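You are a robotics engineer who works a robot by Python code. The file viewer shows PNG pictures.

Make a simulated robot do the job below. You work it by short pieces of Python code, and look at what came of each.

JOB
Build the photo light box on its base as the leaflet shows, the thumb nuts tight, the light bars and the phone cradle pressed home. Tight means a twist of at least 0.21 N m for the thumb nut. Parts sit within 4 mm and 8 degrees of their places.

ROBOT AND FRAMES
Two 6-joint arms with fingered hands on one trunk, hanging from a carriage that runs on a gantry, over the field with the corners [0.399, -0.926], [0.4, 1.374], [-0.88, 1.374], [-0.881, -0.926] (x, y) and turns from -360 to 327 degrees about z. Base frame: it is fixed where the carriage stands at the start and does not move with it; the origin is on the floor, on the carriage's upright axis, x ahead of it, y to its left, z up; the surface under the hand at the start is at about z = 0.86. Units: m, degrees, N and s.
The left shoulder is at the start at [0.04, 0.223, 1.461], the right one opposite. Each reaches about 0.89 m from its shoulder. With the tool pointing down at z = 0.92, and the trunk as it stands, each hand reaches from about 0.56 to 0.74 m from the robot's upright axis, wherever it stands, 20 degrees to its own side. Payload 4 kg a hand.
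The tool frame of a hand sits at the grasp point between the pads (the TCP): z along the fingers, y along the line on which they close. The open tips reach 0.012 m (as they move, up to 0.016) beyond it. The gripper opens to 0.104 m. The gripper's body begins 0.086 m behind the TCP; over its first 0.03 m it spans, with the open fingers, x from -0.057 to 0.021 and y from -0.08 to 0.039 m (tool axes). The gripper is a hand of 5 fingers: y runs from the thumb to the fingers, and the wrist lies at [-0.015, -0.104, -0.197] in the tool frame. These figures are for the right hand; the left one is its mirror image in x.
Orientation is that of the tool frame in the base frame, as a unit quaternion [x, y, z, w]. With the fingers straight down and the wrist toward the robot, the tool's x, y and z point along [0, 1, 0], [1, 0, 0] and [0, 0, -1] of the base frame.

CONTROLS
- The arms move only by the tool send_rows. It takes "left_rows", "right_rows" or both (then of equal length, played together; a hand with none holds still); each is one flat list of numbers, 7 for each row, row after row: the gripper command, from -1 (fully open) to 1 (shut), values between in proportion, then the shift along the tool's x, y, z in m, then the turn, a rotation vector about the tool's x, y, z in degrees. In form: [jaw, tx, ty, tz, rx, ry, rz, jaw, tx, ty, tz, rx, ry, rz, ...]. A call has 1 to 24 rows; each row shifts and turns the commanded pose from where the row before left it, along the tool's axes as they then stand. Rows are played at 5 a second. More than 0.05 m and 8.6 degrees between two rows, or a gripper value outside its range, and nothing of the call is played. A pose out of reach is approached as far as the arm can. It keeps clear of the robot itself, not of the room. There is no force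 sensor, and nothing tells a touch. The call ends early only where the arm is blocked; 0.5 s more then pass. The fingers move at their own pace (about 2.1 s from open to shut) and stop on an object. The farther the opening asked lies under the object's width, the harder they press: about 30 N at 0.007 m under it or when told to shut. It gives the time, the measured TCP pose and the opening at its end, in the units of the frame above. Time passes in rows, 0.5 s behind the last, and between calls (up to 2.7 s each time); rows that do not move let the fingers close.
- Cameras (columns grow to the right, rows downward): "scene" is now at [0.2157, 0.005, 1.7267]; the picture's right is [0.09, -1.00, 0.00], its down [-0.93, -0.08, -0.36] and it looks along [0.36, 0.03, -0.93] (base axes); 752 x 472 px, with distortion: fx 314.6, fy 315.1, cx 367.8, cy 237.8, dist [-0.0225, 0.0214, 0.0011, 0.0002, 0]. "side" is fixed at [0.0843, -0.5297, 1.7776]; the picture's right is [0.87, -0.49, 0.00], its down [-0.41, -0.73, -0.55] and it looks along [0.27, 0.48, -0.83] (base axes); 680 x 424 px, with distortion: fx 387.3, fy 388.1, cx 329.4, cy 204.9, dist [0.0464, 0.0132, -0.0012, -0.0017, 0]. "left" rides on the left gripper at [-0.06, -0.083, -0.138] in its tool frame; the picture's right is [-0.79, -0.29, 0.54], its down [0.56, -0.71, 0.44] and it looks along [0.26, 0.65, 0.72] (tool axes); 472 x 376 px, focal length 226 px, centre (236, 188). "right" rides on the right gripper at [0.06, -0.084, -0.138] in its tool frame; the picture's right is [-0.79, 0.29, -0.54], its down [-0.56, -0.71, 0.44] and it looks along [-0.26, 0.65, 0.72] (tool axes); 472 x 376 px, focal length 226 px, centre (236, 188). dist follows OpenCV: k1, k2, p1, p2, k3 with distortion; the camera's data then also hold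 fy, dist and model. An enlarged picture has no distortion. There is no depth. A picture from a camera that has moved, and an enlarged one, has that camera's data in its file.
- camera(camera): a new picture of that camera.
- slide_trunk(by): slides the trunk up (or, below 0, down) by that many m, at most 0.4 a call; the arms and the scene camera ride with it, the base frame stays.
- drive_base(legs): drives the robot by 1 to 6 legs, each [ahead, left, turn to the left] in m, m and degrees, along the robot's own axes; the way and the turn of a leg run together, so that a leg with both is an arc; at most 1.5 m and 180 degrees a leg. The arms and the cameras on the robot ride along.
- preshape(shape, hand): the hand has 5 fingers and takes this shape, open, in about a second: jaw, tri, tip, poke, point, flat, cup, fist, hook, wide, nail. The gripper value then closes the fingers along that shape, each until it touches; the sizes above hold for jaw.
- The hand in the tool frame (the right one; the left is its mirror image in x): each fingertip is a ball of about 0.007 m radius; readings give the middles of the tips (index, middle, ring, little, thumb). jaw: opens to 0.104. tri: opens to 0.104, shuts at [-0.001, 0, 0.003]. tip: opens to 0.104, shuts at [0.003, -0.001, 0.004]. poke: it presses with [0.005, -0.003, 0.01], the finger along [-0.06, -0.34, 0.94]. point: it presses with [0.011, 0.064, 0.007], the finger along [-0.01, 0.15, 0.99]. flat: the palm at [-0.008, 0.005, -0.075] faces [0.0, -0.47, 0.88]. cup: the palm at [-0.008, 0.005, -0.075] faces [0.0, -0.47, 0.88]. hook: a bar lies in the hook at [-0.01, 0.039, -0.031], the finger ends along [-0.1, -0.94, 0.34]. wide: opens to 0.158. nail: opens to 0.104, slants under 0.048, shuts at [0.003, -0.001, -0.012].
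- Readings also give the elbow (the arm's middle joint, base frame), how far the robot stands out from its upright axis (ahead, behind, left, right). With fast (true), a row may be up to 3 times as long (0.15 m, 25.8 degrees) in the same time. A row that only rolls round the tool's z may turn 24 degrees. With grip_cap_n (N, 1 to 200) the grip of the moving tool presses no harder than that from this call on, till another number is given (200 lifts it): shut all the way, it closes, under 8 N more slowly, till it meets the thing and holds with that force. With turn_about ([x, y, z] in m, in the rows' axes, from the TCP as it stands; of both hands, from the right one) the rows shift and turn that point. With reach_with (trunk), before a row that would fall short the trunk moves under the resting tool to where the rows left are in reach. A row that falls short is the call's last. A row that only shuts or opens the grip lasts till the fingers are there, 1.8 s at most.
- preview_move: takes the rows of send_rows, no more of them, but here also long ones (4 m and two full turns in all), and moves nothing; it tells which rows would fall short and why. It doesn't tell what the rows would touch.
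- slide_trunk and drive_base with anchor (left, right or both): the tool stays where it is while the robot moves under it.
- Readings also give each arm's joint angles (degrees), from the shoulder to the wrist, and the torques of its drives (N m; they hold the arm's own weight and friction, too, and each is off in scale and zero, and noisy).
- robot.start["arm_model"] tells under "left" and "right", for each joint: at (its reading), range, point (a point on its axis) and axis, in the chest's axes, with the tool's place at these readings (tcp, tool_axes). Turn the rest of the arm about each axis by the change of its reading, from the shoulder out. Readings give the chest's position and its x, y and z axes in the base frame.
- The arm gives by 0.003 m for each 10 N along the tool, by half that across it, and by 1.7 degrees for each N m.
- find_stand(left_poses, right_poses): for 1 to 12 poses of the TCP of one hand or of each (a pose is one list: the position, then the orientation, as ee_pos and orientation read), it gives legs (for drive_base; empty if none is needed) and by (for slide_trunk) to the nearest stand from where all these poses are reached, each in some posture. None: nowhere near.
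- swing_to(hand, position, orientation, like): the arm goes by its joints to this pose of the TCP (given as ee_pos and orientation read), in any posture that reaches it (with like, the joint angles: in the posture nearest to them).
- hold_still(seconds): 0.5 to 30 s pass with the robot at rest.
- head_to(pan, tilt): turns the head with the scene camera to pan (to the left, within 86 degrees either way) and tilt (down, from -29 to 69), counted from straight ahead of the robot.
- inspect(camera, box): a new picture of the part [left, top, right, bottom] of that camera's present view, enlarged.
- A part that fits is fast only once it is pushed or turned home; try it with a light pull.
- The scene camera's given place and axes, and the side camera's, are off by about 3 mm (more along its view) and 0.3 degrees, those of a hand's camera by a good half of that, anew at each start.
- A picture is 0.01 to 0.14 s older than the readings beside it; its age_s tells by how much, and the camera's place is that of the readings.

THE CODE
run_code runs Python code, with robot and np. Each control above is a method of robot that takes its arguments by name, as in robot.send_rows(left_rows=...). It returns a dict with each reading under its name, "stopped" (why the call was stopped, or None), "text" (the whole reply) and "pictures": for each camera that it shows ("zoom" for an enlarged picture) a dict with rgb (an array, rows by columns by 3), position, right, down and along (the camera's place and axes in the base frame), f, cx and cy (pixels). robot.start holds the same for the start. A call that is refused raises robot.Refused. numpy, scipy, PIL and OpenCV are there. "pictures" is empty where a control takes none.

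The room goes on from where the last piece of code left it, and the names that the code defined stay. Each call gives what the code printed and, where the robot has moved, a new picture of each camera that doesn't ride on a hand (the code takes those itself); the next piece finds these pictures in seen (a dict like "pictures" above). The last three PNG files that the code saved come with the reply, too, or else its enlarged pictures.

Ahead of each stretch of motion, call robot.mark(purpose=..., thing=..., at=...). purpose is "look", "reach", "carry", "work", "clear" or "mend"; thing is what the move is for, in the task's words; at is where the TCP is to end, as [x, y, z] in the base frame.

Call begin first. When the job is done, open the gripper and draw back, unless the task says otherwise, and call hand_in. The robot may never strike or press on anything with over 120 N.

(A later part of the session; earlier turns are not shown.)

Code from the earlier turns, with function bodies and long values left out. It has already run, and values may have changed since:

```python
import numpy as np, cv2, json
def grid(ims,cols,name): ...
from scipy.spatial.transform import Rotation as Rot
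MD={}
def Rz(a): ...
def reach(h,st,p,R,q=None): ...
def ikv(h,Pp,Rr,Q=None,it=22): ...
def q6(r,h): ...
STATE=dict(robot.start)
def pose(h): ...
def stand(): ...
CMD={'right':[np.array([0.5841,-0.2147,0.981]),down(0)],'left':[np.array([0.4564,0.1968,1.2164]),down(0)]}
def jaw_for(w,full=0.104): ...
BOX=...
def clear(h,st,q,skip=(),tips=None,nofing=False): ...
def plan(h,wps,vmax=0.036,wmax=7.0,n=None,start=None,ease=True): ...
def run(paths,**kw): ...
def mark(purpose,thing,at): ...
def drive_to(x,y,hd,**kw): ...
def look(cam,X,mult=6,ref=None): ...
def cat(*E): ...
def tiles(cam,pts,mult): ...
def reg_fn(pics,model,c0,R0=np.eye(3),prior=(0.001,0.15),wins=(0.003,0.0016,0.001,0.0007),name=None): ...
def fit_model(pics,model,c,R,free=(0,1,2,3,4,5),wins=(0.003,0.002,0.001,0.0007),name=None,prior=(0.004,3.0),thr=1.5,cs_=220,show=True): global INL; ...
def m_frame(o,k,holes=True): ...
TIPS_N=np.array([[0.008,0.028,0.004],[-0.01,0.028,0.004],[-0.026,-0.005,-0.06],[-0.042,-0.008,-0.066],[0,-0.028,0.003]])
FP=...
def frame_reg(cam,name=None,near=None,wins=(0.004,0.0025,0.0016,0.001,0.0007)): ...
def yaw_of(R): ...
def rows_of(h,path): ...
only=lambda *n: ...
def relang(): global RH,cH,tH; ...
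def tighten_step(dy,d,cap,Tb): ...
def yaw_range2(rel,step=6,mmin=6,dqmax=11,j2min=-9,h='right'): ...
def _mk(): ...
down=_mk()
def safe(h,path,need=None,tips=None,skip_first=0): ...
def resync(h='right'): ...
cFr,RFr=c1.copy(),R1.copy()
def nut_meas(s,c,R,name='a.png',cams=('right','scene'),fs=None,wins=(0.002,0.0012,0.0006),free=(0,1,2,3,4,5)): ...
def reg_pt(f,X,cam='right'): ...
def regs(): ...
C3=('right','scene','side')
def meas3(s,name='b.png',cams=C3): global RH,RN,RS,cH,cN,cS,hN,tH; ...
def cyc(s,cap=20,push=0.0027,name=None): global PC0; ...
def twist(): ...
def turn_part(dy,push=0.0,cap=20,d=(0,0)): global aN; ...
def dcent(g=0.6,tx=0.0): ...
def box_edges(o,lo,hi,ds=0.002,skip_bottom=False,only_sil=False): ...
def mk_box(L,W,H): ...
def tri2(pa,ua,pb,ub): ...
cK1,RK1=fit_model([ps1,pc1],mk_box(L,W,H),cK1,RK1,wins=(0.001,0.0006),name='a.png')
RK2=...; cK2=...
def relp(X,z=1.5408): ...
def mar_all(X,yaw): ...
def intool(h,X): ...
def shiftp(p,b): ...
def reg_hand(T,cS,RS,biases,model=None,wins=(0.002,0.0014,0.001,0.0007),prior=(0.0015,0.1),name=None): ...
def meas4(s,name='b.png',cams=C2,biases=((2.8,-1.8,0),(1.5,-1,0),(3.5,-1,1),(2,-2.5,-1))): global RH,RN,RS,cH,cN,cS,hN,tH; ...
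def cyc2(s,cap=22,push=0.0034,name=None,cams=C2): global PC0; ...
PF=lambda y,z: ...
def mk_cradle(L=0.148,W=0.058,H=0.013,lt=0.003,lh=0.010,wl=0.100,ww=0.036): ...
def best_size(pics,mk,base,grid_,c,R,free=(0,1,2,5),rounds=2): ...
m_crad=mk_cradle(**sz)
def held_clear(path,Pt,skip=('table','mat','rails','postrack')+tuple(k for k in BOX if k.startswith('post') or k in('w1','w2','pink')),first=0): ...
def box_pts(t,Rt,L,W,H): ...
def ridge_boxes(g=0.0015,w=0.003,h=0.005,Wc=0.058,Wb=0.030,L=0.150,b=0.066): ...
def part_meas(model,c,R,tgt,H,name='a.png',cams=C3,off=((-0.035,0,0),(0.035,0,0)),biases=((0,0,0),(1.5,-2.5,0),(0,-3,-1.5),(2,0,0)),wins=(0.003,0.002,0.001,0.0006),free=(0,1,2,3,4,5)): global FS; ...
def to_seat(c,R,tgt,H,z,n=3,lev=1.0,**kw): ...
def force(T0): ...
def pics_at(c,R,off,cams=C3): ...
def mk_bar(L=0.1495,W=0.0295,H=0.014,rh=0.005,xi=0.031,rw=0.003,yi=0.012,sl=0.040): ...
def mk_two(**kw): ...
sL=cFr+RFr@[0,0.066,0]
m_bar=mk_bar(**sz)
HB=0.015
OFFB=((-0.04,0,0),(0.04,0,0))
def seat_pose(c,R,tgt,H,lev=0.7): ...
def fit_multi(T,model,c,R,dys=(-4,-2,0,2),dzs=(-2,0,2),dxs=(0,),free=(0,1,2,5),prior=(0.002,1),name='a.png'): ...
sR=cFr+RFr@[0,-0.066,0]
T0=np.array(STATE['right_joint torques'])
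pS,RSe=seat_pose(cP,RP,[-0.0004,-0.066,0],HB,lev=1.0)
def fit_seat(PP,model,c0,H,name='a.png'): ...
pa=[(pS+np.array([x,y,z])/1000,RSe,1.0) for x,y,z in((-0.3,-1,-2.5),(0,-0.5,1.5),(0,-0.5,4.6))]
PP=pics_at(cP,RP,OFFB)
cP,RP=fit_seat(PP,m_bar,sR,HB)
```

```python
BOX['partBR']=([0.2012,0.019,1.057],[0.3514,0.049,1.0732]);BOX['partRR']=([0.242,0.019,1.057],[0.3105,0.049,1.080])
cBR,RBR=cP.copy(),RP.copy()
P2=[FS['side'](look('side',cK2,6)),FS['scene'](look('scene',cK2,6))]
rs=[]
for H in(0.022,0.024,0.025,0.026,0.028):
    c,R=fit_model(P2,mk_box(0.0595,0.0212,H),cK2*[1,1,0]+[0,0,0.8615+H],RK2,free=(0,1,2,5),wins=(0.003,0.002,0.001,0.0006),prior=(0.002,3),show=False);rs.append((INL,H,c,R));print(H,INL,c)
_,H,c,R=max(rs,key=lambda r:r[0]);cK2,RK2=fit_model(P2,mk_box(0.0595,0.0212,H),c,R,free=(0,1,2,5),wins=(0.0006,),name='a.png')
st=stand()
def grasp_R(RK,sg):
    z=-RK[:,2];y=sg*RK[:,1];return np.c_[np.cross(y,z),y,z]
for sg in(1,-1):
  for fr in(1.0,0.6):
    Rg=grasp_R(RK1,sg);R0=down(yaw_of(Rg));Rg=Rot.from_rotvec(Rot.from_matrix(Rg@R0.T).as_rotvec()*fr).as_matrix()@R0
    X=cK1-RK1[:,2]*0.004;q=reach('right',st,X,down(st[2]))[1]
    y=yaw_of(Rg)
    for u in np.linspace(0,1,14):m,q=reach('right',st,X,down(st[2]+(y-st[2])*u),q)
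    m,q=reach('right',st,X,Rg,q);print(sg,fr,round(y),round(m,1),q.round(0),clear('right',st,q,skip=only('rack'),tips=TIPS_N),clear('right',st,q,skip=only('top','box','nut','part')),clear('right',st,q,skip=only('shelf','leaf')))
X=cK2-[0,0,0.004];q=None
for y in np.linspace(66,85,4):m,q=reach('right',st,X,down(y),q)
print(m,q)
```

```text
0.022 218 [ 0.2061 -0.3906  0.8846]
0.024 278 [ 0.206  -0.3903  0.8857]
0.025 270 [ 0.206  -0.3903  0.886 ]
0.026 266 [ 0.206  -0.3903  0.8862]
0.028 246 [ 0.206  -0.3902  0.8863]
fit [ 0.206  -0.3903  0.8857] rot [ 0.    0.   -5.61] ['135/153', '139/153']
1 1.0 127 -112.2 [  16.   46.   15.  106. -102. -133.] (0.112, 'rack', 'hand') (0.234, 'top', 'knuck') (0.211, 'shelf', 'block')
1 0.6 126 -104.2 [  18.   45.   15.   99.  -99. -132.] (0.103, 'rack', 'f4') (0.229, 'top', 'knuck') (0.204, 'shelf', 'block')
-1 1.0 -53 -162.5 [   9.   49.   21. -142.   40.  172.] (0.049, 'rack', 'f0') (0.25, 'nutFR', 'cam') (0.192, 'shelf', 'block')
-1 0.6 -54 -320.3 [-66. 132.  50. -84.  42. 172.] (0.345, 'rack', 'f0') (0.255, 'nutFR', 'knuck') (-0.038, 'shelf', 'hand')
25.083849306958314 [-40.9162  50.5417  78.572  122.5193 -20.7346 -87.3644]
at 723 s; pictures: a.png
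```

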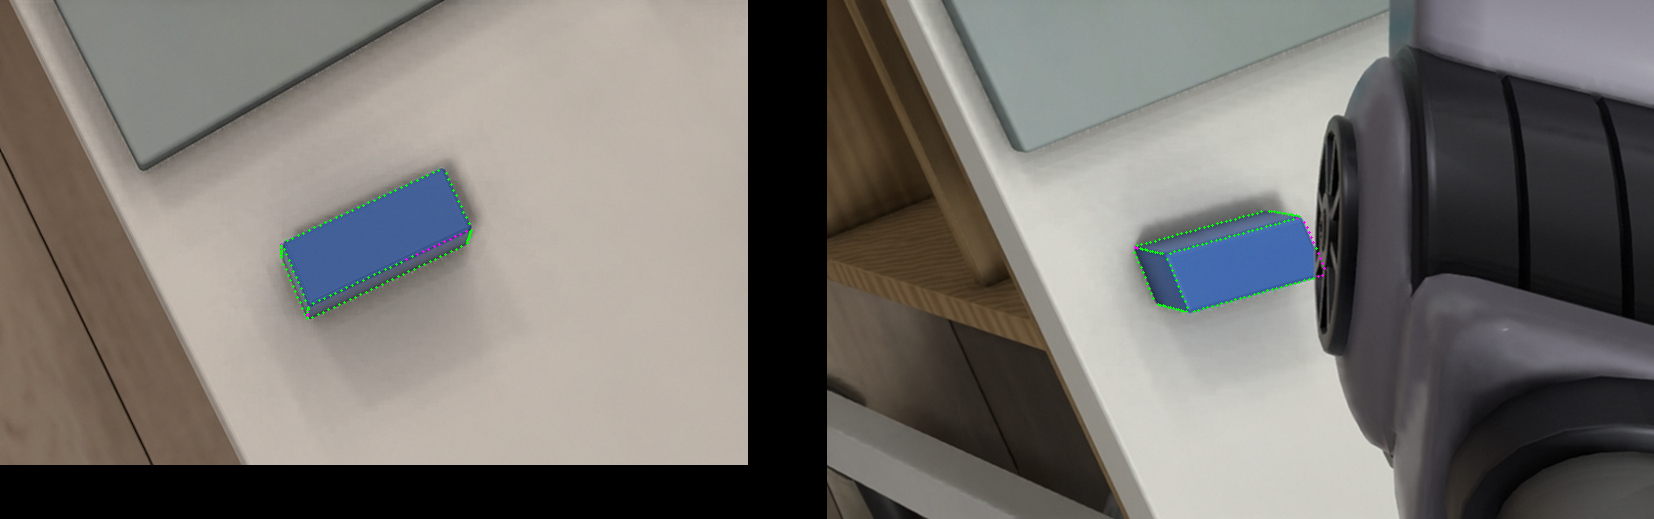

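```python
m_blk=mk_box(0.0595,0.0212,0.0245);HK=0.0245
cand=np.array([(x,y,hd) for x in np.arange(-0.32,-0.09,0.02) for y in np.arange(-0.60,-0.28,0.02) for hd in(66.5,72,78,84,90)])
def mar_R(X,Rg):
    rel=relp(X);Q=None;y=yaw_of(Rg)
    for u in(0,0.33,0.66,1):m,Q=ikv('right',rel,np.array([down((y-h)*u) for h in cand[:,2]]),Q,it=14 if Q is None else 9)
    m,Q=ikv('right',rel,np.array([Rz(-h)@Rg for h in cand[:,2]]),Q,it=12)
    return np.minimum(np.minimum(m,Q[:,1]+12),Q[:,2]-25),Q
RgK=grasp_R(RK1,1);XK=cK1-RK1[:,2]*0.004
M1,Q1=mar_R(XK,RgK);M1h,_=mar_R(XK+RK1[:,2]*0.05,RgK);M2,Q2=mar_R([0.276,0.034,1.095],down(90));M2h,_=mar_R([0.276,0.0,1.135],down(90));M3,_=mar_R([0.33,-0.17,1.08],down(108))
tot=np.min([M1,M1h,M2,M2h,M3],0);sel=np.where(tot>8)[0];print(len(sel))
cost=np.hypot(cand[:,0]+0.342,cand[:,1]+0.32)+np.abs(cand[:,2]-66.5)*0.003
for i in sorted(sel,key=lambda i:cost[i]-0.004*min(tot[i],20))[:12]:print(cand[i].round(3),[int(m[i]) for m in(M1,M1h,M2,M2h,M3)],Q1[i].round(0),Q2[i].round(0))
```

```text
158
[-0.16 -0.32 66.5 ] [18, 24, 18, 23, 22] [ -15.   47.   44.  127.  -68. -139.] [  6.   6. 108.  20. -80. -20.]
[-0.18 -0.38 66.5 ] [15, 34, 16, 19, 30] [  -4.   44.   40.  118.  -69. -134.] [ 17.   4.  95.  18. -77. -22.]
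[-0.18 -0.36 66.5 ] [13, 31, 17, 22, 28] [  -5.   45.   38.  119.  -71. -136.] [ 14.   6.  99.  20. -78. -21.]
[-0.16 -0.34 66.5 ] [21, 26, 16, 20, 23] [ -14.   46.   47.  125.  -66. -136.] [  9.   4. 105.  18. -79. -21.]
[-0.18 -0.4  66.5 ] [16, 36, 14, 17, 32] [  -3.   43.   42.  115.  -68. -131.] [ 20.   3.  91.  17. -76. -23.]
[-0.18 -0.34 66.5 ] [9, 29, 19, 24, 26] [  -5.   45.   35.  121.  -73. -139.] [ 10.   8. 103.  21. -79. -20.]
[-0.16 -0.36 66.5 ] [23, 29, 14, 18, 25] [ -13.   45.   49.  123.  -65. -133.] [ 12.   3. 101.  17. -79. -21.]
[-0.16 -0.38 72.  ] [23, 19, 21, 25, 24] [ -19.   47.   49.  131.  -62. -136.] [ 10.   9. 102.  19. -77. -15.]
[-0.18 -0.4  72.  ] [16, 24, 22, 27, 29] [ -10.   46.   41.  126.  -66. -135.] [ 15.  10.  96.  21. -75. -16.]
[-0.18 -0.38 72.  ] [13, 21, 24, 29, 27] [ -12.   47.   39.  128.  -68. -138.] [ 11.  12. 100.  23. -76. -15.]
[-0.18 -0.42 72.  ] [17, 27, 20, 24, 31] [  -9.   45.   43.  124.  -65. -133.] [ 18.   9.  92.  20. -74. -17.]
[-0.16 -0.36 72.  ] [21, 16, 23, 26, 20] [ -20.   47.   47.  133.  -64. -139.] [  7.  11. 106.  21. -77. -14.]
at 723 s; pictures: none, as the robot has not moved
```

```python
pN=pS+np.array([0,-0.0008,0.0012]);JK=jaw_for(0.038)
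Rg=down(84.4);pg=np.r_[cK2[:2],cK2[2]-0.003];ph=pg+[0,0,0.04]
BOX['table']=([0.13,-0.58,0.5],[0.75,0.66,0.863])
pre=[(pN,RSe,1.0),(pN,RSe,jaw_for(0.036))]
pa=plan('right',[(pN+[0,-0.001,0.035],RSe,JK),([0.272,-0.10,1.10],down(88),JK),([0.25,-0.23,1.0],down(86),JK),(ph+[0.002,0.02,0.025],Rg,JK),(ph,Rg,JK)],start=pre[-1])
safe('right',pa,skip_first=3,tips=TIPS_N);print(robot.preview_move(right_rows=rows_of('right',pa+[(pg,Rg,JK)]))['text'][:100])
q=q6(STATE,'right')
for w in pa[::2]+[(pg,Rg)]:
    m,q=reach('right',stand(),w[0],w[1],q);print(w[0].round(3),round(m),q.round(0))
```

```text
21 rows, margin -0.9 step 39.3 {'shelf': (0.126, 'shelf', 'wmotor', 3), 'leaf': (0.339, 'leaf1', 'knuck', 10), 'box': (0.018, 'partRR', 'f1', 4), 'low': (0.048, 'table', 'f0', 20)} end [-50.  61.  87. 140. -14. -94.]
Traceback (most recent call last):
  File "code346", line 6, in <module>
    safe('right',pa,skip_first=3,tips=TIPS_N);print(robot.preview_move(right_rows=rows_of('right',pa+[(pg,Rg,JK)]))['text'][:100])
    ~~~~^^^^^^^^^^^^^^^^^^^^^^^^^^^^^^^^^^^^^
  File "code250", line 23, in safe
    if bad or mm<3 or dq>28:raise RuntimeError('unsafe '+str(bad))
                            ^^^^^^^^^^^^^^^^^^^^^^^^^^^^^^^^^^^^^^
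RuntimeError: unsafe []
at 723 s; pictures: none, as the robot has not moved
```

```python
print(MD['right']['lim'])
q=q6(STATE,'right')
for w in pa:
    m,q=reach('right',stand(),w[0],w[1],q);print(w[0].round(3),round(m),q.round(0))
cand=np.array([(x,y,hd) for x in np.arange(-0.36,-0.09,0.02) for y in np.arange(-0.56,-0.20,0.02) for hd in(30,37,44,51,58,66.5,74)])
M1,Q1=mar_R(XK,RgK);M1h,_=mar_R(XK+RK1[:,2]*0.05,RgK);M2,Q2=mar_R([0.276,0.034,1.095],down(90));M2h,_=mar_R([0.276,0.0,1.135],down(90));M3,_=mar_R([0.31,-0.15,1.09],down(100))
M4,Q4=mar_R(pg,Rg);M4h,Q4h=mar_R(pg+[0,0,0.06],Rg);M5,Q5=mar_R([0.276,0.166,1.095],down(90));M5h,_=mar_R([0.276,0.15,1.14],down(90));M6,Q6=mar_R([0.25,-0.23,1.0],down(86))
tot=np.min([M1,M1h,M2,M2h,M3,M4,M4h,M5,M5h,M6,-Q4h[:,4]-12],0);sel=np.argsort(-tot)[:10]
for i in sel:print(cand[i].round(3),[int(m[i]) for m in(M1,M1h,M2,M2h,M3,M4,M4h,M5,M5h,M6)],Q1[i].round(0),Q4h[i].round(0))
```

```text
[[ -66.  170.]
 [ -23.  147.]
 [   2.  144.]
 [-164.  164.]
 [-115.  115.]
 [-172.  172.]]
[0.277 0.034 1.083] 46 [ 21.  28.  78.  47. -69. -33.]
[0.277 0.033 1.099] 44 [ 21.  29.  81.  48. -71. -31.]
[0.277 0.033 1.112] 43 [ 21.  30.  83.  48. -72. -29.]
[0.277 0.025 1.112] 43 [ 20.  31.  85.  48. -72. -28.]
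[ 0.276 -0.004  1.11 ] 46 [ 14.  35.  90.  51. -69. -25.]
[ 0.275 -0.044  1.107] 48 [  5.  42.  96.  55. -64. -20.]
[ 0.273 -0.083  1.103] 43 [ -5.  50. 101.  59. -57. -16.]
[ 0.271 -0.113  1.096] 40 [-13.  56. 104.  62. -49. -13.]
[ 0.268 -0.138  1.081] 39 [-20.  60. 105.  63. -41. -11.]
[ 0.264 -0.162  1.059] 40 [-26.  61. 104.  64. -36. -12.]
[ 0.259 -0.186  1.035] 37 [-29.  60. 103.  64. -31. -14.]
[ 0.254 -0.21   1.013] 33 [-33.  59. 101.  65. -28. -17.]
[ 0.249 -0.236  0.997] 29 [-37.  59. 101.  67. -23. -19.]
[ 0.24  -0.267  0.985] 23 [-43.  61. 101.  69. -17. -21.]
[ 0.229 -0.301  0.975] 17 [-49.  62. 101.  72. -11. -23.]
[ 0.219 -0.332  0.965] 12 [-54.  63. 101.  80.  -5. -31.]
[ 0.211 -0.358  0.955] -1 [-56.  66.  99. 110.  -3. -58.]
[ 0.208 -0.374  0.945] 13 [-53.  67.  91. 149. -10. -97.]
[ 0.206 -0.384  0.934] 14 [-52.  64.  88. 146. -12. -97.]
[ 0.206 -0.389  0.925] 15 [-51.  61.  87. 142. -13. -95.]
[ 0.206 -0.39   0.923] 16 [-50.  61.  87. 140. -14. -94.]
[-0.16 -0.46 74.  ] [27, 28, 18, 21, 28, 17, 14, 12, 13, 27] [ -14.   45.   53.  125.  -57. -127.] [-52.  19. 114.  16. -24.  -3.]
[-0.18 -0.46 74.  ] [19, 29, 20, 24, 31, 16, 14, 11, 15, 29] [  -8.   45.   44.  123.  -62. -130.] [-51.  23. 113.  17. -23.  -0.]
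[-0.14 -0.46 74.  ] [34, 27, 15, 17, 26, 18, 14, 10, 10, 26] [ -18.   45.   60.  125.  -53. -126.] [-52.  15. 115.  15. -26.  -7.]
[-0.14 -0.44 74.  ] [34, 22, 16, 19, 23, 15, 11, 11, 11, 24] [ -21.   46.   59.  129.  -53. -128.] [-55.  16. 115.  15. -23.  -6.]
[-0.16 -0.44 74.  ] [27, 24, 19, 22, 26, 14, 11, 13, 13, 26] [ -16.   46.   52.  128.  -58. -130.] [-55.  21. 114.  15. -21.  -2.]
[-0.12 -0.44 74.  ] [35, 22, 13, 15, 21, 16, 10, 9, 9, 23] [ -24.   46.   65.  129.  -49. -127.] [-55.  12. 116.  14. -24. -10.]
[-0.12 -0.46 74.  ] [38, 27, 12, 14, 24, 18, 13, 8, 8, 23] [ -22.   45.   66.  125.  -49. -124.] [-52.  11. 116.  14. -27. -10.]
[-0.18 -0.4  66.5 ] [16, 36, 14, 17, 28, 18, 13, 8, 8, 26] [  -3.   43.   42.  115.  -68. -131.] [-53.  27. 114.  27. -22. -13.]
[-0.12 -0.48 74.  ] [41, 32, 11, 13, 27, 19, 16, 8, 8, 21] [ -20.   44.   66.  121.  -49. -121.] [-49.   9. 116.  14. -30. -11.]
[-0.12 -0.42 74.  ] [31, 17, 14, 17, 19, 13, 8, 9, 9, 22] [ -26.   47.   64.  132.  -50. -130.] [-58.  13. 116.  15. -21.  -9.]
at 723 s; pictures: none, as the robot has not moved
```

```python
def chk(st,pa,q,show=False,tips=None):
    mm=99;dq=0;j5=-999;cl={}
    for w in pa:
        m,q2=reach('right',st,w[0],w[1],q);dq=max(dq,np.abs(q2-q).max());q=q2;mm=min(mm,m,q[1]+12);j5=max(j5,q[4])
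        for g,n in(('shelf',('shelf','wall')),('leaf',('leaf',)),('box',('top','box','nut')),('rack',('rack',))):
            cl[g]=min(cl.get(g,9),clear('right',st,q,skip=only(*n),tips=TIPS_N if tips is None else tips)[0])
        if show:print('   ',w[0].round(3),round(m),q.round(0))
    print('  rows',len(pa),'margin',round(mm),'step',round(dq,1),'J5max',round(j5),cl,q.round(0));return q
def tow(st,rel,yaw):return np.r_[st[:2]+(Rz(st[2])@np.r_[rel[:2],0])[:2],rel[2]],down(st[2]+yaw)
s0=stand()
for cs_ in([-0.17,-0.46,74],[-0.19,-0.45,72],[-0.19,-0.48,76]):
    s1=np.r_[cs_,s0[3]];print(s1)
    rel=Rz(s1[2]).T@(pg-[s1[0],s1[1],0]);rel[2]=0.955;pw,Rw=tow(s0,rel,84.4-s1[2])
    pa0=plan('right',[(pN+[0,-0.001,0.035],RSe,JK),([0.255,-0.085,1.105],down(87),JK),([0.17,-0.19,1.0],down(82),JK),(pw,Rw,JK)],start=pre[-1])
    q=chk(s0,pa0,q6(STATE,'right'))
    q=chk(s1,plan('right',[(pg,Rg)],start=(np.r_[pg[:2],0.955],Rg,0)),q)
    q=chk(s1,plan('right',[(pg+[0,0.005,0.04],Rg),([0.245,-0.22,1.0],down(87)),([0.27,-0.09,1.125],down(90)),([0.276,0.14,1.14],down(90)),([0.276,0.166,1.10],down(90))],start=(pg,Rg,0)),q)
    hk=XK+RK1[:,2]*0.045
    q=chk(s1,plan('right',[([0.276,0.16,1.14],down(90)),([0.29,-0.06,1.13],down(93)),([0.36,-0.25,1.02],down(112)),(hk,RgK),(XK,RgK)],start=([0.276,0.166,1.10],down(90),0)),q)
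    q=chk(s1,plan('right',[(hk,RgK),([0.36,-0.25,1.02],down(112)),([0.285,-0.08,1.125],down(93)),([0.276,0.025,1.13],down(90)),([0.276,0.034,1.10],down(90))],start=(XK,RgK,0)),q)
```

```text
[-0.17   -0.46   74.      1.5395]
  rows 19 margin 13 step 9.8 J5max -24 {'shelf': 0.124, 'leaf': 0.339, 'box': 0.015, 'rack': 0.179} [-53.  23. 116.  14. -24.   1.]
  rows 4 margin 14 step 6.3 J5max -20 {'shelf': 0.288, 'leaf': 0.424, 'box': 0.322, 'rack': 0.114} [-45.  17. 102.  26. -20. -15.]
  rows 26 margin 13 step 8.8 J5max -21 {'shelf': 0.121, 'leaf': 0.342, 'box': 0.031, 'rack': 0.116} [ 49.   1.  41.  13. -55. -21.]
  rows 26 margin 13 step 24.8 J5max -31 {'shelf': 0.057, 'leaf': 0.272, 'box': 0.037, 'rack': -0.004} [ -12.   45.   50.  124.  -59. -128.]
  rows 22 margin 20 step 24.5 J5max -32 {'shelf': 0.056, 'leaf': 0.272, 'box': 0.031, 'rack': -0.0} [ 22.   8.  87.  18. -73. -16.]
[-0.19   -0.45   72.      1.5395]
  rows 19 margin 14 step 9.5 J5max -23 {'shelf': 0.125, 'leaf': 0.339, 'box': 0.014, 'rack': 0.18} [-52.  27. 115.  18. -23.   1.]
  rows 4 margin 15 step 7.4 J5max -21 {'shelf': 0.288, 'leaf': 0.424, 'box': 0.322, 'rack': 0.114} [-43.  21. 101.  31. -21. -19.]
  rows 26 margin 13 step 8.9 J5max -21 {'shelf': 0.121, 'leaf': 0.342, 'box': 0.031, 'rack': 0.116} [ 52.   1.  37.  15. -54. -24.]
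  rows 26 margin 13 step 21.5 J5max -38 {'shelf': 0.079, 'leaf': 0.272, 'box': 0.037, 'rack': -0.004} [  -3.   44.   39.  119.  -66. -131.]
  rows 22 margin 20 step 21.3 J5max -38 {'shelf': 0.078, 'leaf': 0.272, 'box': 0.031, 'rack': -0.0} [ 24.   8.  85.  19. -73. -19.]
[-0.19   -0.48   76.      1.5395]
  rows 19 margin 14 step 9.5 J5max -23 {'shelf': 0.125, 'leaf': 0.339, 'box': 0.014, 'rack': 0.18} [-52.  26. 114.  13. -23.   8.]
  rows 4 margin 15 step 7.0 J5max -20 {'shelf': 0.287, 'leaf': 0.424, 'box': 0.322, 'rack': 0.114} [-43.  20. 100.  25. -20. -11.]
  rows 26 margin 17 step 11.2 J5max -20 {'shelf': 0.121, 'leaf': 0.342, 'box': 0.031, 'rack': 0.116} [ 58.   5.  24.  17. -48. -25.]
  rows 26 margin 17 step 23.6 J5max -33 {'shelf': 0.064, 'leaf': 0.272, 'box': 0.037, 'rack': -0.004} [  -5.   45.   39.  123.  -64. -131.]
  rows 22 margin 23 step 23.3 J5max -33 {'shelf': 0.064, 'leaf': 0.272, 'box': 0.031, 'rack': -0.0} [ 25.  11.  82.  21. -71. -16.]
at 723 s; pictures: none, as the robot has not moved
```

```python
s0=stand();s1=np.r_[-0.19,-0.45,72,s0[3]]
rel=Rz(s1[2]).T@(pg-[s1[0],s1[1],0]);rel[2]=0.95;pw,Rw=tow(s0,rel,84.4-s1[2]);print(pw)
mark('clear','light bar',pN+[0,0,0.035]);r=run({'right':pre});assert np.array(STATE['right_fingertips'])[4,1]<-0.021,STATE['right_fingertips']
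pa=plan('right',[(pN+[0,-0.001,0.036],RSe,JK),([0.255,-0.085,1.11],down(87),JK),([0.17,-0.19,1.0],down(82),JK),(pw,Rw,JK)])
safe('right',pa,skip_first=3,tips=TIPS_N);t=robot.preview_move(right_rows=rows_of('right',pa))['text'];print(t[:100]);assert t.startswith('every row')
mark('reach','blue block',pg);r=run({'right':pa});assert not r['stopped']
r=drive_to(*s1[:3])
```

```text
[ 0.0583 -0.2988  0.95  ]
right tcp [0.2757 0.0338 1.0792] err mm [-1.3  0.2  1.5] deg [-0.32  0.27  0.  ] open 0.0356 q [ 21.5  28.   77.3  47.3 -68.6 -33.3] t 725.0
19 rows, margin 14.2 step 9.6 {'shelf': (0.126, 'shelf', 'wmotor', 3), 'leaf': (0.355, 'leaf2', 'knuck', 3), 'box': (0.021, 'partRR', 'f1', 4), 'low': (0.087, 'table', 'f1', 16)} end [-52.  27. 114.  19. -23.  -1.]
every row is in reach
right fingertips at the last pose, as now bent (base frame): [[0.055, -0.273, 
right tcp [ 0.0565 -0.2995  0.9506] err mm [-1.8 -0.7  0.6] deg [-0.11  0.01  0.3 ] open 0.0375 q [-52.   26.7 114.   19.1 -23.4  -0.8] t 729.2
stand [-0.1923 -0.4473 72.2246  1.5409] [-0.1911, -0.4464, 72.1]
right tcp [ 0.2028 -0.3885  0.9518] err mm [-0.6 -2.4  0.7] deg [-0.34  0.02  0.22] open 0.0375 q [-52.1  26.8 114.   19.2 -23.4  -0.7] t 731.0
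left tcp [-0.3928  0.1123  1.1252] err mm [-1.6  2.   1.7] deg [-0.02 -0.11 -0.39] open 0.0617 q [ -1.2  25.7 115.4  24.1 -74.7   6.1] t 731.0
at 731 s; pictures: scene, side
```

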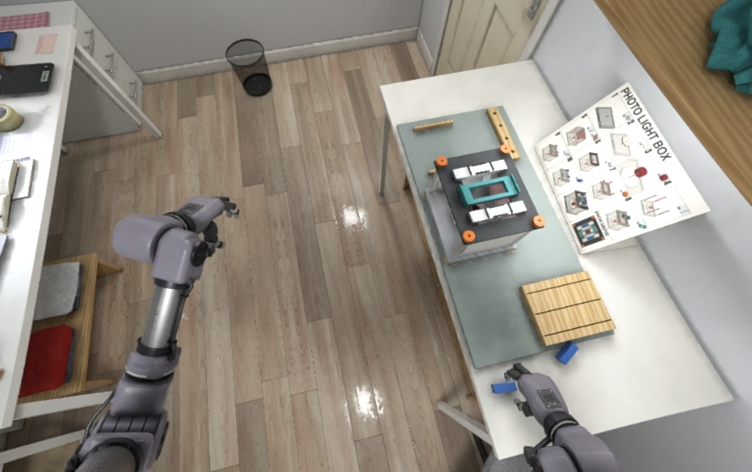

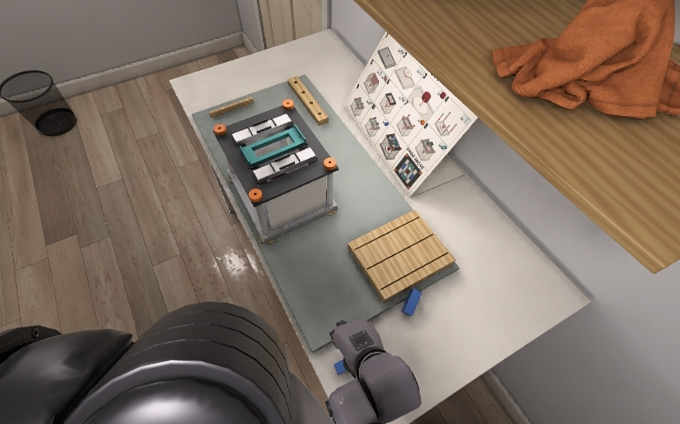

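```python
ims=[]
for box in([555,185,645,255],[535,135,625,200]):
    p=robot.inspect(camera='scene',box=box)['pictures']['zoom'];ims.append(cv2.resize(np.rot90(p['rgb'],1).copy(),None,fx=1.5,fy=1.5,interpolation=cv2.INTER_CUBIC))
grid(ims,2,'b.png')
FS={c:frame_reg(c) for c in('scene','side')}
PB=[FS[c](look(c,cFr+[0,y,0.016],6)) for c in FS for y in(0.05,-0.05)]
cBL,RBL=fit_model([PB[0],PB[2]],m_bar,sL+[0,0,0.0158],RFr,wins=(0.002,0.001,0.0006),prior=(0.002,0.5))
cBR,RBR=fit_model([PB[1],PB[3]],m_bar,sR+[0,0,0.0158],RFr,wins=(0.002,0.001,0.0006),prior=(0.002,0.5))
T=[look('right',cK2-[0,0,0.01],4)]
c_,R_=fit_multi(T,m_blk,cK2,RK2,dxs=(-3,0,3),dys=(-6,-3,0,3),dzs=(0,),prior=(0.002,1));print((intool('right',c_)*1000).round(1))
```

```text
camera off by [ 0.4 -1.  -2.4] [ 0.04 -0.02 -0.25]
  inliers 639
  camera off by [ 0.1  1.1 -1.8] [ 0.04  0.04 -0.19]
  inliers 699
fit [0.2764 0.166  1.0727] rot [-0.92 -0.14 -0.36] ['221/225', '214/225']
fit [0.2761 0.0338 1.073 ] rot [-0.88 -0.13 -0.04] ['220/225', '218/225']
[(np.int64(130), [208.8, -393.1, 882.3]), (np.int64(124), [208.7, -393.3, 882.9]), (np.int64(104), [204.0, -392.7, 882.5]), (np.int64(101), [205.9, -392.8, 882.3])]
fit [ 0.2088 -0.3931  0.8822] rot [ 0.    0.   -5.26] ['124/153']
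[-6.1 -3.5 69.3]
at 731 s; pictures: b.png, a.png
```

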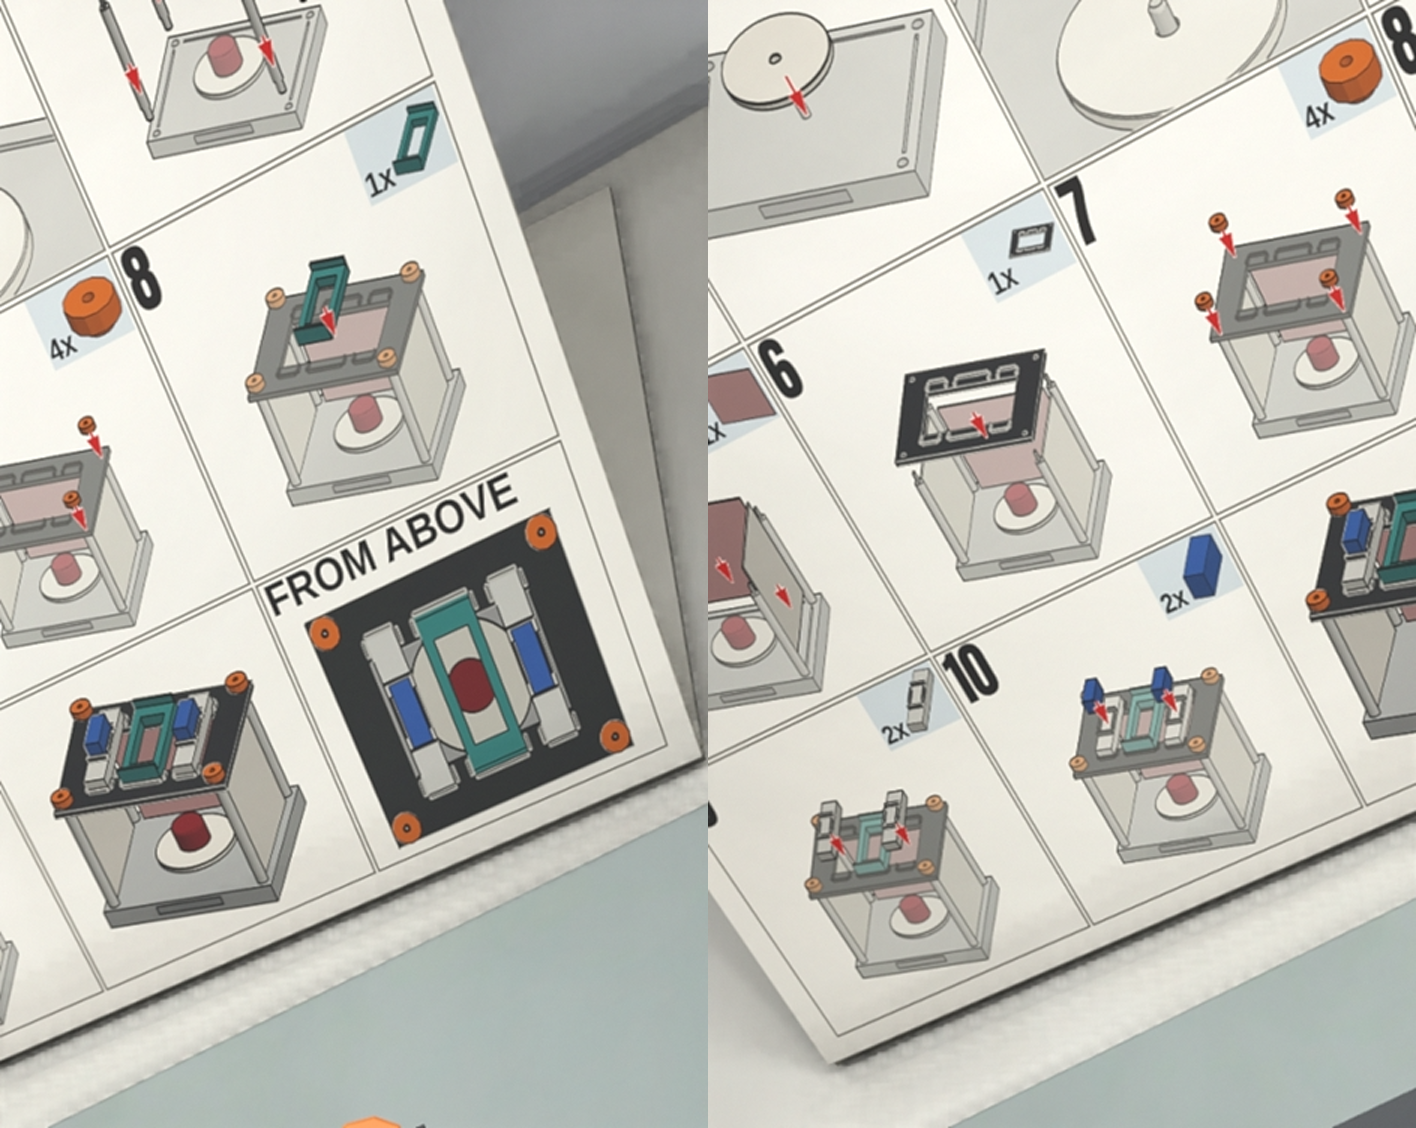

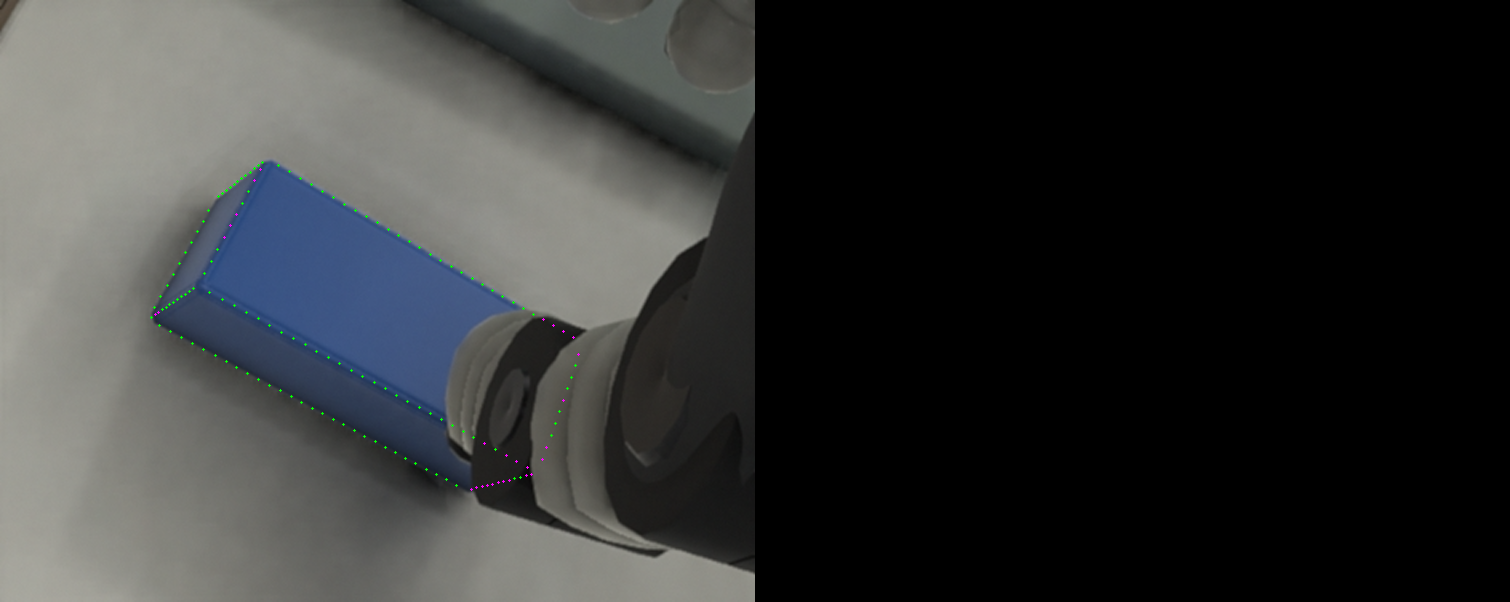

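```python
p0,R0_=CMD['right'];p1=p0+R0_@np.array([-0.0043,-0.0021,0.0678]);Rg=down(84.6)
pa=plan('right',[(p1+[0,0,0.025],Rg,JK),(p1,Rg,jaw_for(0.035))],n=5);safe('right',pa)
mark('reach','blue block',p1);r=run({'right':pa});e=pose('right')[0]-p1;assert e[2]<0.0036,e
r=run({'right':[(p1,Rg,1.0)]},grip_cap_n=12)
pt,Rt=pose('right');T=[look('right',pt-[0,0,0.008],3.2)]
cKh,RKh=fit_multi(T,m_blk,pt+Rt@[0,-0.002,-0.002],RK2,dxs=(-2,0,2),dys=(-2,0,2),dzs=(-1.5,1.5),free=(0,1,2,3,4,5),prior=(0.002,1));print((intool('right',cKh)*1000).round(1),STATE['right_fingertips'])
```

```text
5 rows, margin 15.2 step 6.0 {'shelf': (0.291, 'shelf', 'wmotor', 0), 'leaf': (0.421, 'leaf0', 'knuck', 4), 'box': (0.319, 'top', 'f0', 0), 'low': (0.008, 'table', 'f1', 4)} end [-44.  21. 101.  32. -20. -19.]
right tcp [ 0.2077 -0.3931  0.8839] err mm [ 0.2 -4.5  0.6] deg [-0.34  0.02  0.24] open 0.0363 q [-44.   21.5 100.9  32.  -20.3 -18.9] t 732.3
right tcp [ 0.2076 -0.3928  0.8842] err mm [ 0.1 -4.2  0.9] deg [-0.34  0.02  0.24] open 0.0174 q [-44.   21.5 101.   31.9 -20.3 -18.8] t 734.0
[(np.int64(98), [208.2, -393.6, 883.0]), (np.int64(98), [208.3, -393.4, 882.7]), (np.int64(97), [208.4, -393.3, 882.5]), (np.int64(97), [208.3, -393.3, 882.7])]
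fit [ 0.2083 -0.3934  0.8826] rot [ 0.25 -0.5  -6.54] ['97/153']
[-1.6 -1.8  2.3] [[0.0073, 0.016, 0.0029], [-0.0099, 0.0148, 0.0041], [-0.0256, -0.0066, -0.0614], [-0.0419, -0.0095, -0.0672], [-0.0001, -0.0174, 0.0031]]
at 734 s; pictures: scene, side, a.png
```

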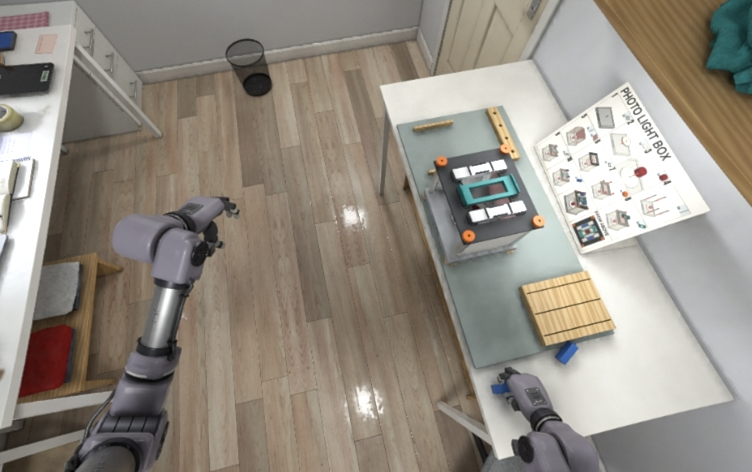

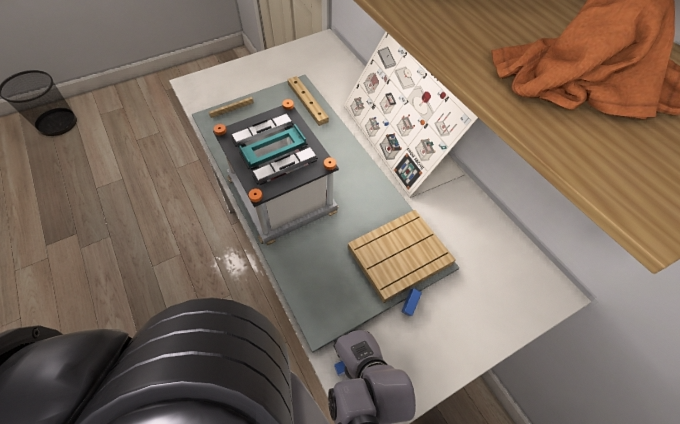

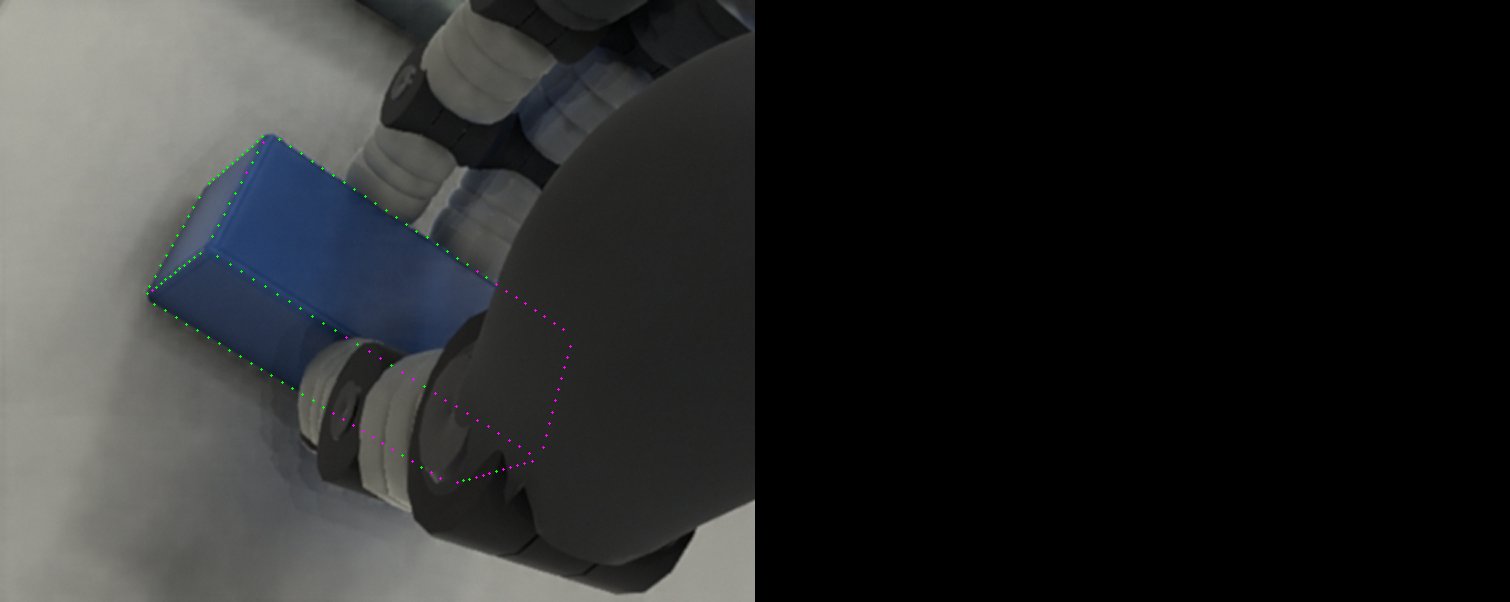

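```python
resync()
tK=np.array([-0.0007,-0.0027,-0.0003]);RtK=pose('right')[1].T@Rz(-6.3)
p0,R0_=CMD['right'];Rg=down(yaw_of(R0_)+6.2);kL=np.array([0.2764,0.166,1.0732])
ph=kL+[0,0,HK+0.016]-Rg@tK-[0,0.0025,0.001]
pa=plan('right',[(p0+[0,0.004,0.04],R0_),([0.245,-0.22,1.0],down(87)),([0.27,-0.09,1.128],Rg),([0.276,0.14,1.142],Rg),(ph,Rg)],vmax=0.04)
safe('right',pa,need={'box':0.005});hc=held_clear(pa,box_pts(tK,RtK,0.06,0.022,0.025));print(hc);t=robot.preview_move(right_rows=rows_of('right',pa[:24]))['text'];print(t[:100])
assert hc[0]>0.005 and len(pa)<=24 and t.startswith('every row')
mark('carry','blue block',ph);r=run({'right':pa});assert not r['stopped']
pt,Rt=pose('right');print(STATE['right_fingertips'])
grid([cv2.resize(look('right',pt-[0,0,0.02],2.5)['rgb'],None,fx=1.5,fy=1.5),look('scene',kL,6)['rgb'],look('side',kL,6)['rgb']],2,'a.png')
```

```text
orientation fix [-0.25  0.06  0.15]
position fix [ 0.  -2.9 -0.1]
24 rows, margin 17.5 step 10.0 {'shelf': (0.119, 'shelf', 'wmotor', 18), 'leaf': (0.342, 'leaf0', 'knuck', 8), 'box': (0.02, 'partRL', 'f1', 23), 'low': (0.013, 'table', 'f1', 0)} end [ 51.   2.  41.  16. -57. -24.]
(0.0076, 'partRL', 23)
every row is in reach
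right fingertips at the last pose, as now bent (base frame): [[0.268, 0.182, 1
right tcp [0.2764 0.1679 1.1126] err mm [0.7 1.7 0.2] deg [-0.11 -0.   -0.03] open 0.0173 q [ 51.2   2.   40.   15.7 -56.9 -24.4] t 739.3
[[0.0068, 0.0155, 0.0047], [-0.0099, 0.0148, 0.0041], [-0.0265, -0.0038, -0.0648], [-0.0428, -0.007, -0.0713], [-0.0001, -0.0174, 0.0031]]
at 739 s; pictures: scene, side, a.png
```

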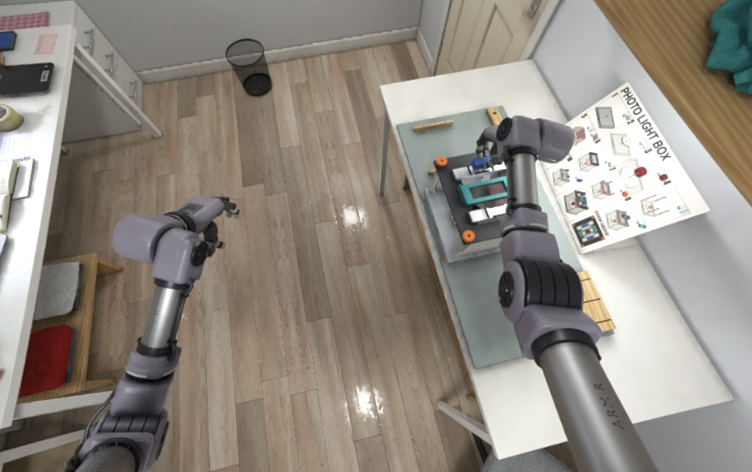

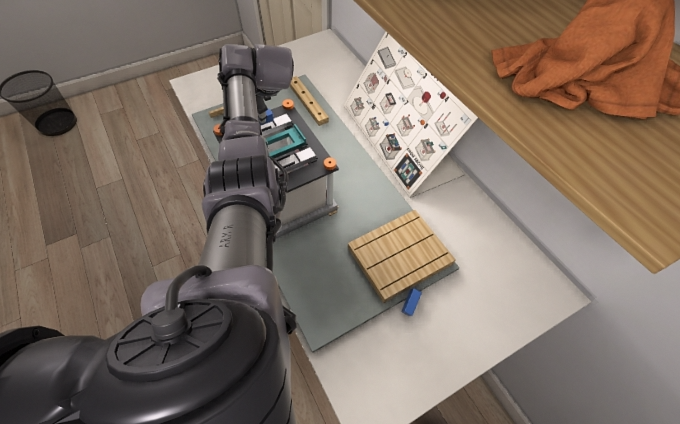

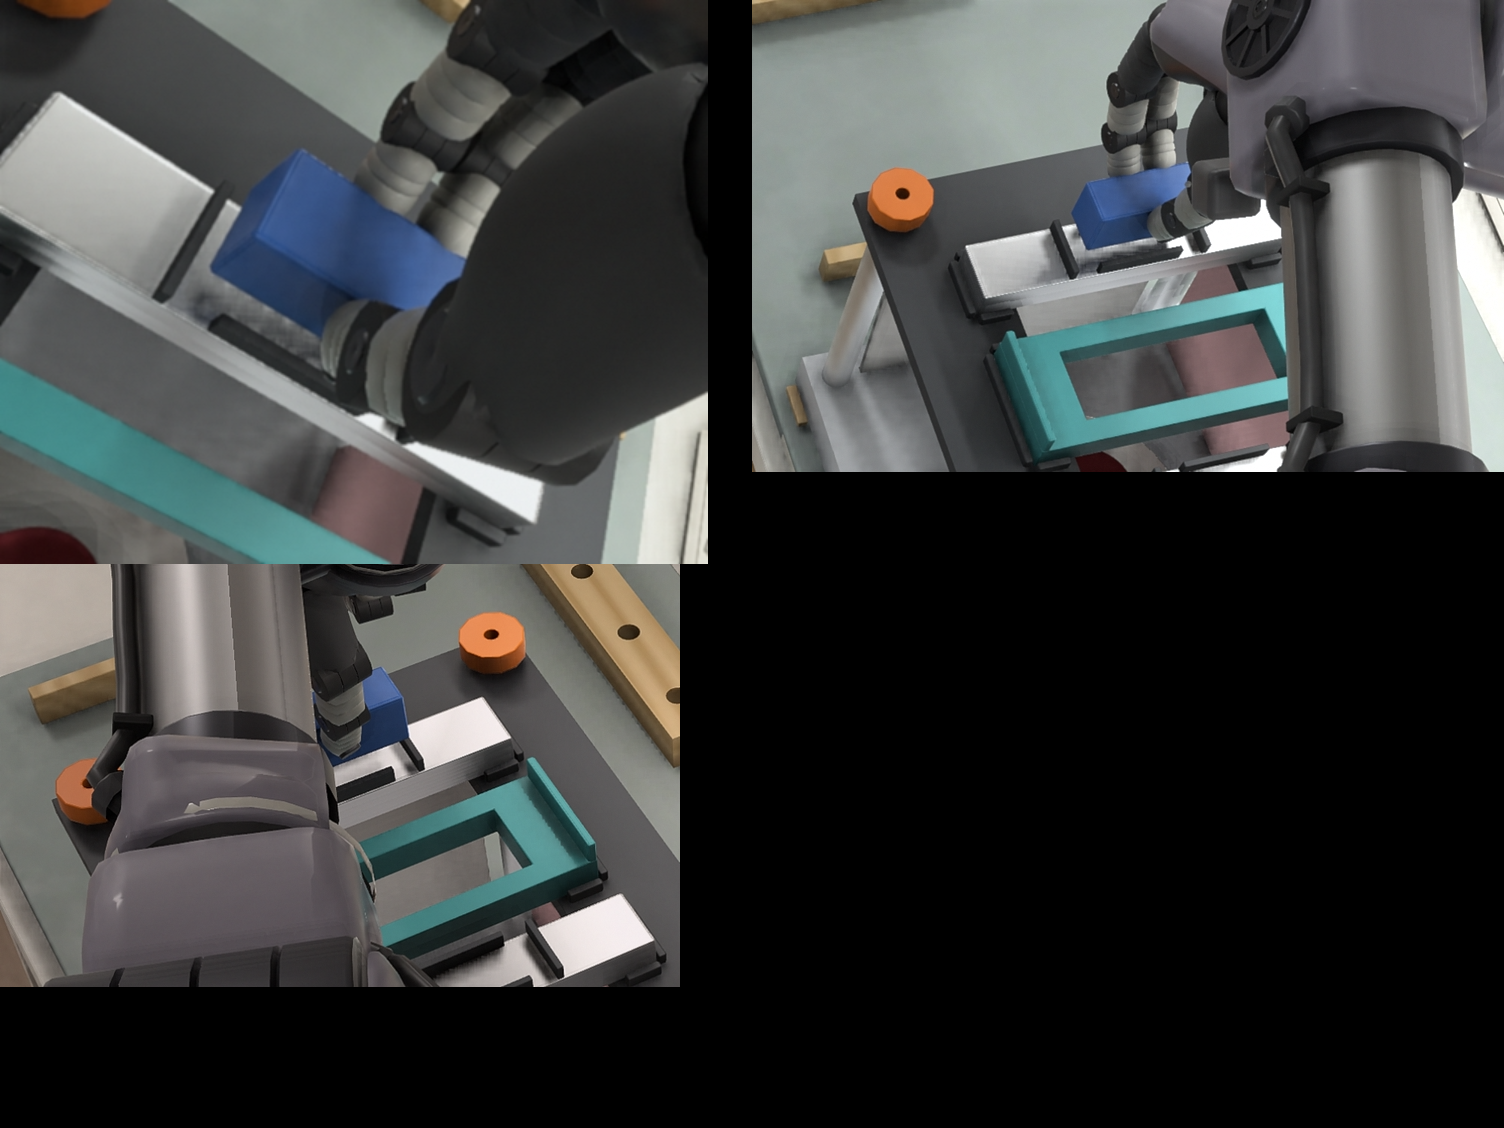

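```python
cCR=np.array([0.2764,0.0998,1.0712]);RCR=Rz(0.2)
SUB=[(m_bar,RFr.T@(cBL-cFr),RFr.T@RBL),(m_bar,RFr.T@(cBR-cFr),RFr.T@RBR),(m_crad,RFr.T@(cCR-cFr),RFr.T@RCR)]
def m_top(o,k):
    P_,T_=m_frame(o,k,False);s=(np.abs(P_[:,0])>0.1)|(np.abs(P_[:,1])>0.12);E=[(P_[s],T_[s])]
    for m,c,R in SUB:
        P_,T_=m(R.T@(o-c),k);E.append((c+P_@R.T,T_@R.T))
    return cat(*E)
def regs_top(X,cams=C3,biases=((0,0,0),(0.5,-3,-0.5),(1,-1.5,-1),(0,-5,-1),(-2,-2,0),(2.5,-3,0)),name=None):
    global FS
    FS={}
    for cam in cams:
        if cam=='right':
            T=tiles(cam,[X+[-0.04,0,0],X+[0.05,-0.01,0],cFr+[-0.06,0,0.014],cFr+[-0.1,0.11,0],cFr+[-0.1,-0.11,0]],2.5)
            FS[cam]=reg_hand(T,cFr,RFr,biases,model=m_top,name=name)
        else:
            T=tiles(cam,[X]+FP,6);FS[cam]=reg_fn(T,m_top,cFr,RFr,wins=(0.004,0.0025,0.0016,0.001,0.0007),prior=(0.0015,0.03))
def blk_meas(c,R,seat,name='a.png',multi=((0,0,0),),cams=C3):
    global PP
    PP=[FS[cam](look(cam,c-[0,0,0.01],3.2 if cam=='right' else 6)) for cam in cams];rs=[]
    for d in multi:
        c2,R2=fit_model(PP,m_blk,c+np.array(d)/1000,R,wins=(0.0025,0.0015,0.001,0.0006),prior=(0.003,2),show=False);rs.append((INL,c2,R2))
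    n,c,R=max(rs,key=lambda r:r[0]);c,R=fit_model(PP,m_blk,c,R,wins=(0.0006,),prior=(0.003,2),name=name)
    print('bottom - seat mm',((c-R[:,2]*HK-seat)*1000).round(2),'rot',np.degrees(Rot.from_matrix(RFr.T@R).as_rotvec()).round(2));return c,R
regs_top(kL,name='b.png')
cQ,RQ=blk_meas(pt+Rt@tK+[0,0.002,0],Rt@RtK,kL,multi=[(x,y,z) for x in(-1.5,1.5) for y in(-2,0,2) for z in(-1.5,1.5)])
```

```text
hand camera off by [-0.5 -1.8 -0. ] [ 0.05  0.14 -0.11] inl 645
  camera off by [ 0.1 -0.7 -2.2] [ 0.06  0.03 -0.2 ]
  camera off by [ 0.4  1.4 -2.1] [ 0.01 -0.12 -0.19]
fit [0.2776 0.1669 1.1125] rot [ 1.35 -0.81 -0.56] ['84/153', '84/153', '32/153']
bottom - seat mm [ 1.59  1.47 14.81] rot [ 1.36 -0.81 -0.44]
at 739 s; pictures: b.png, a.png
```

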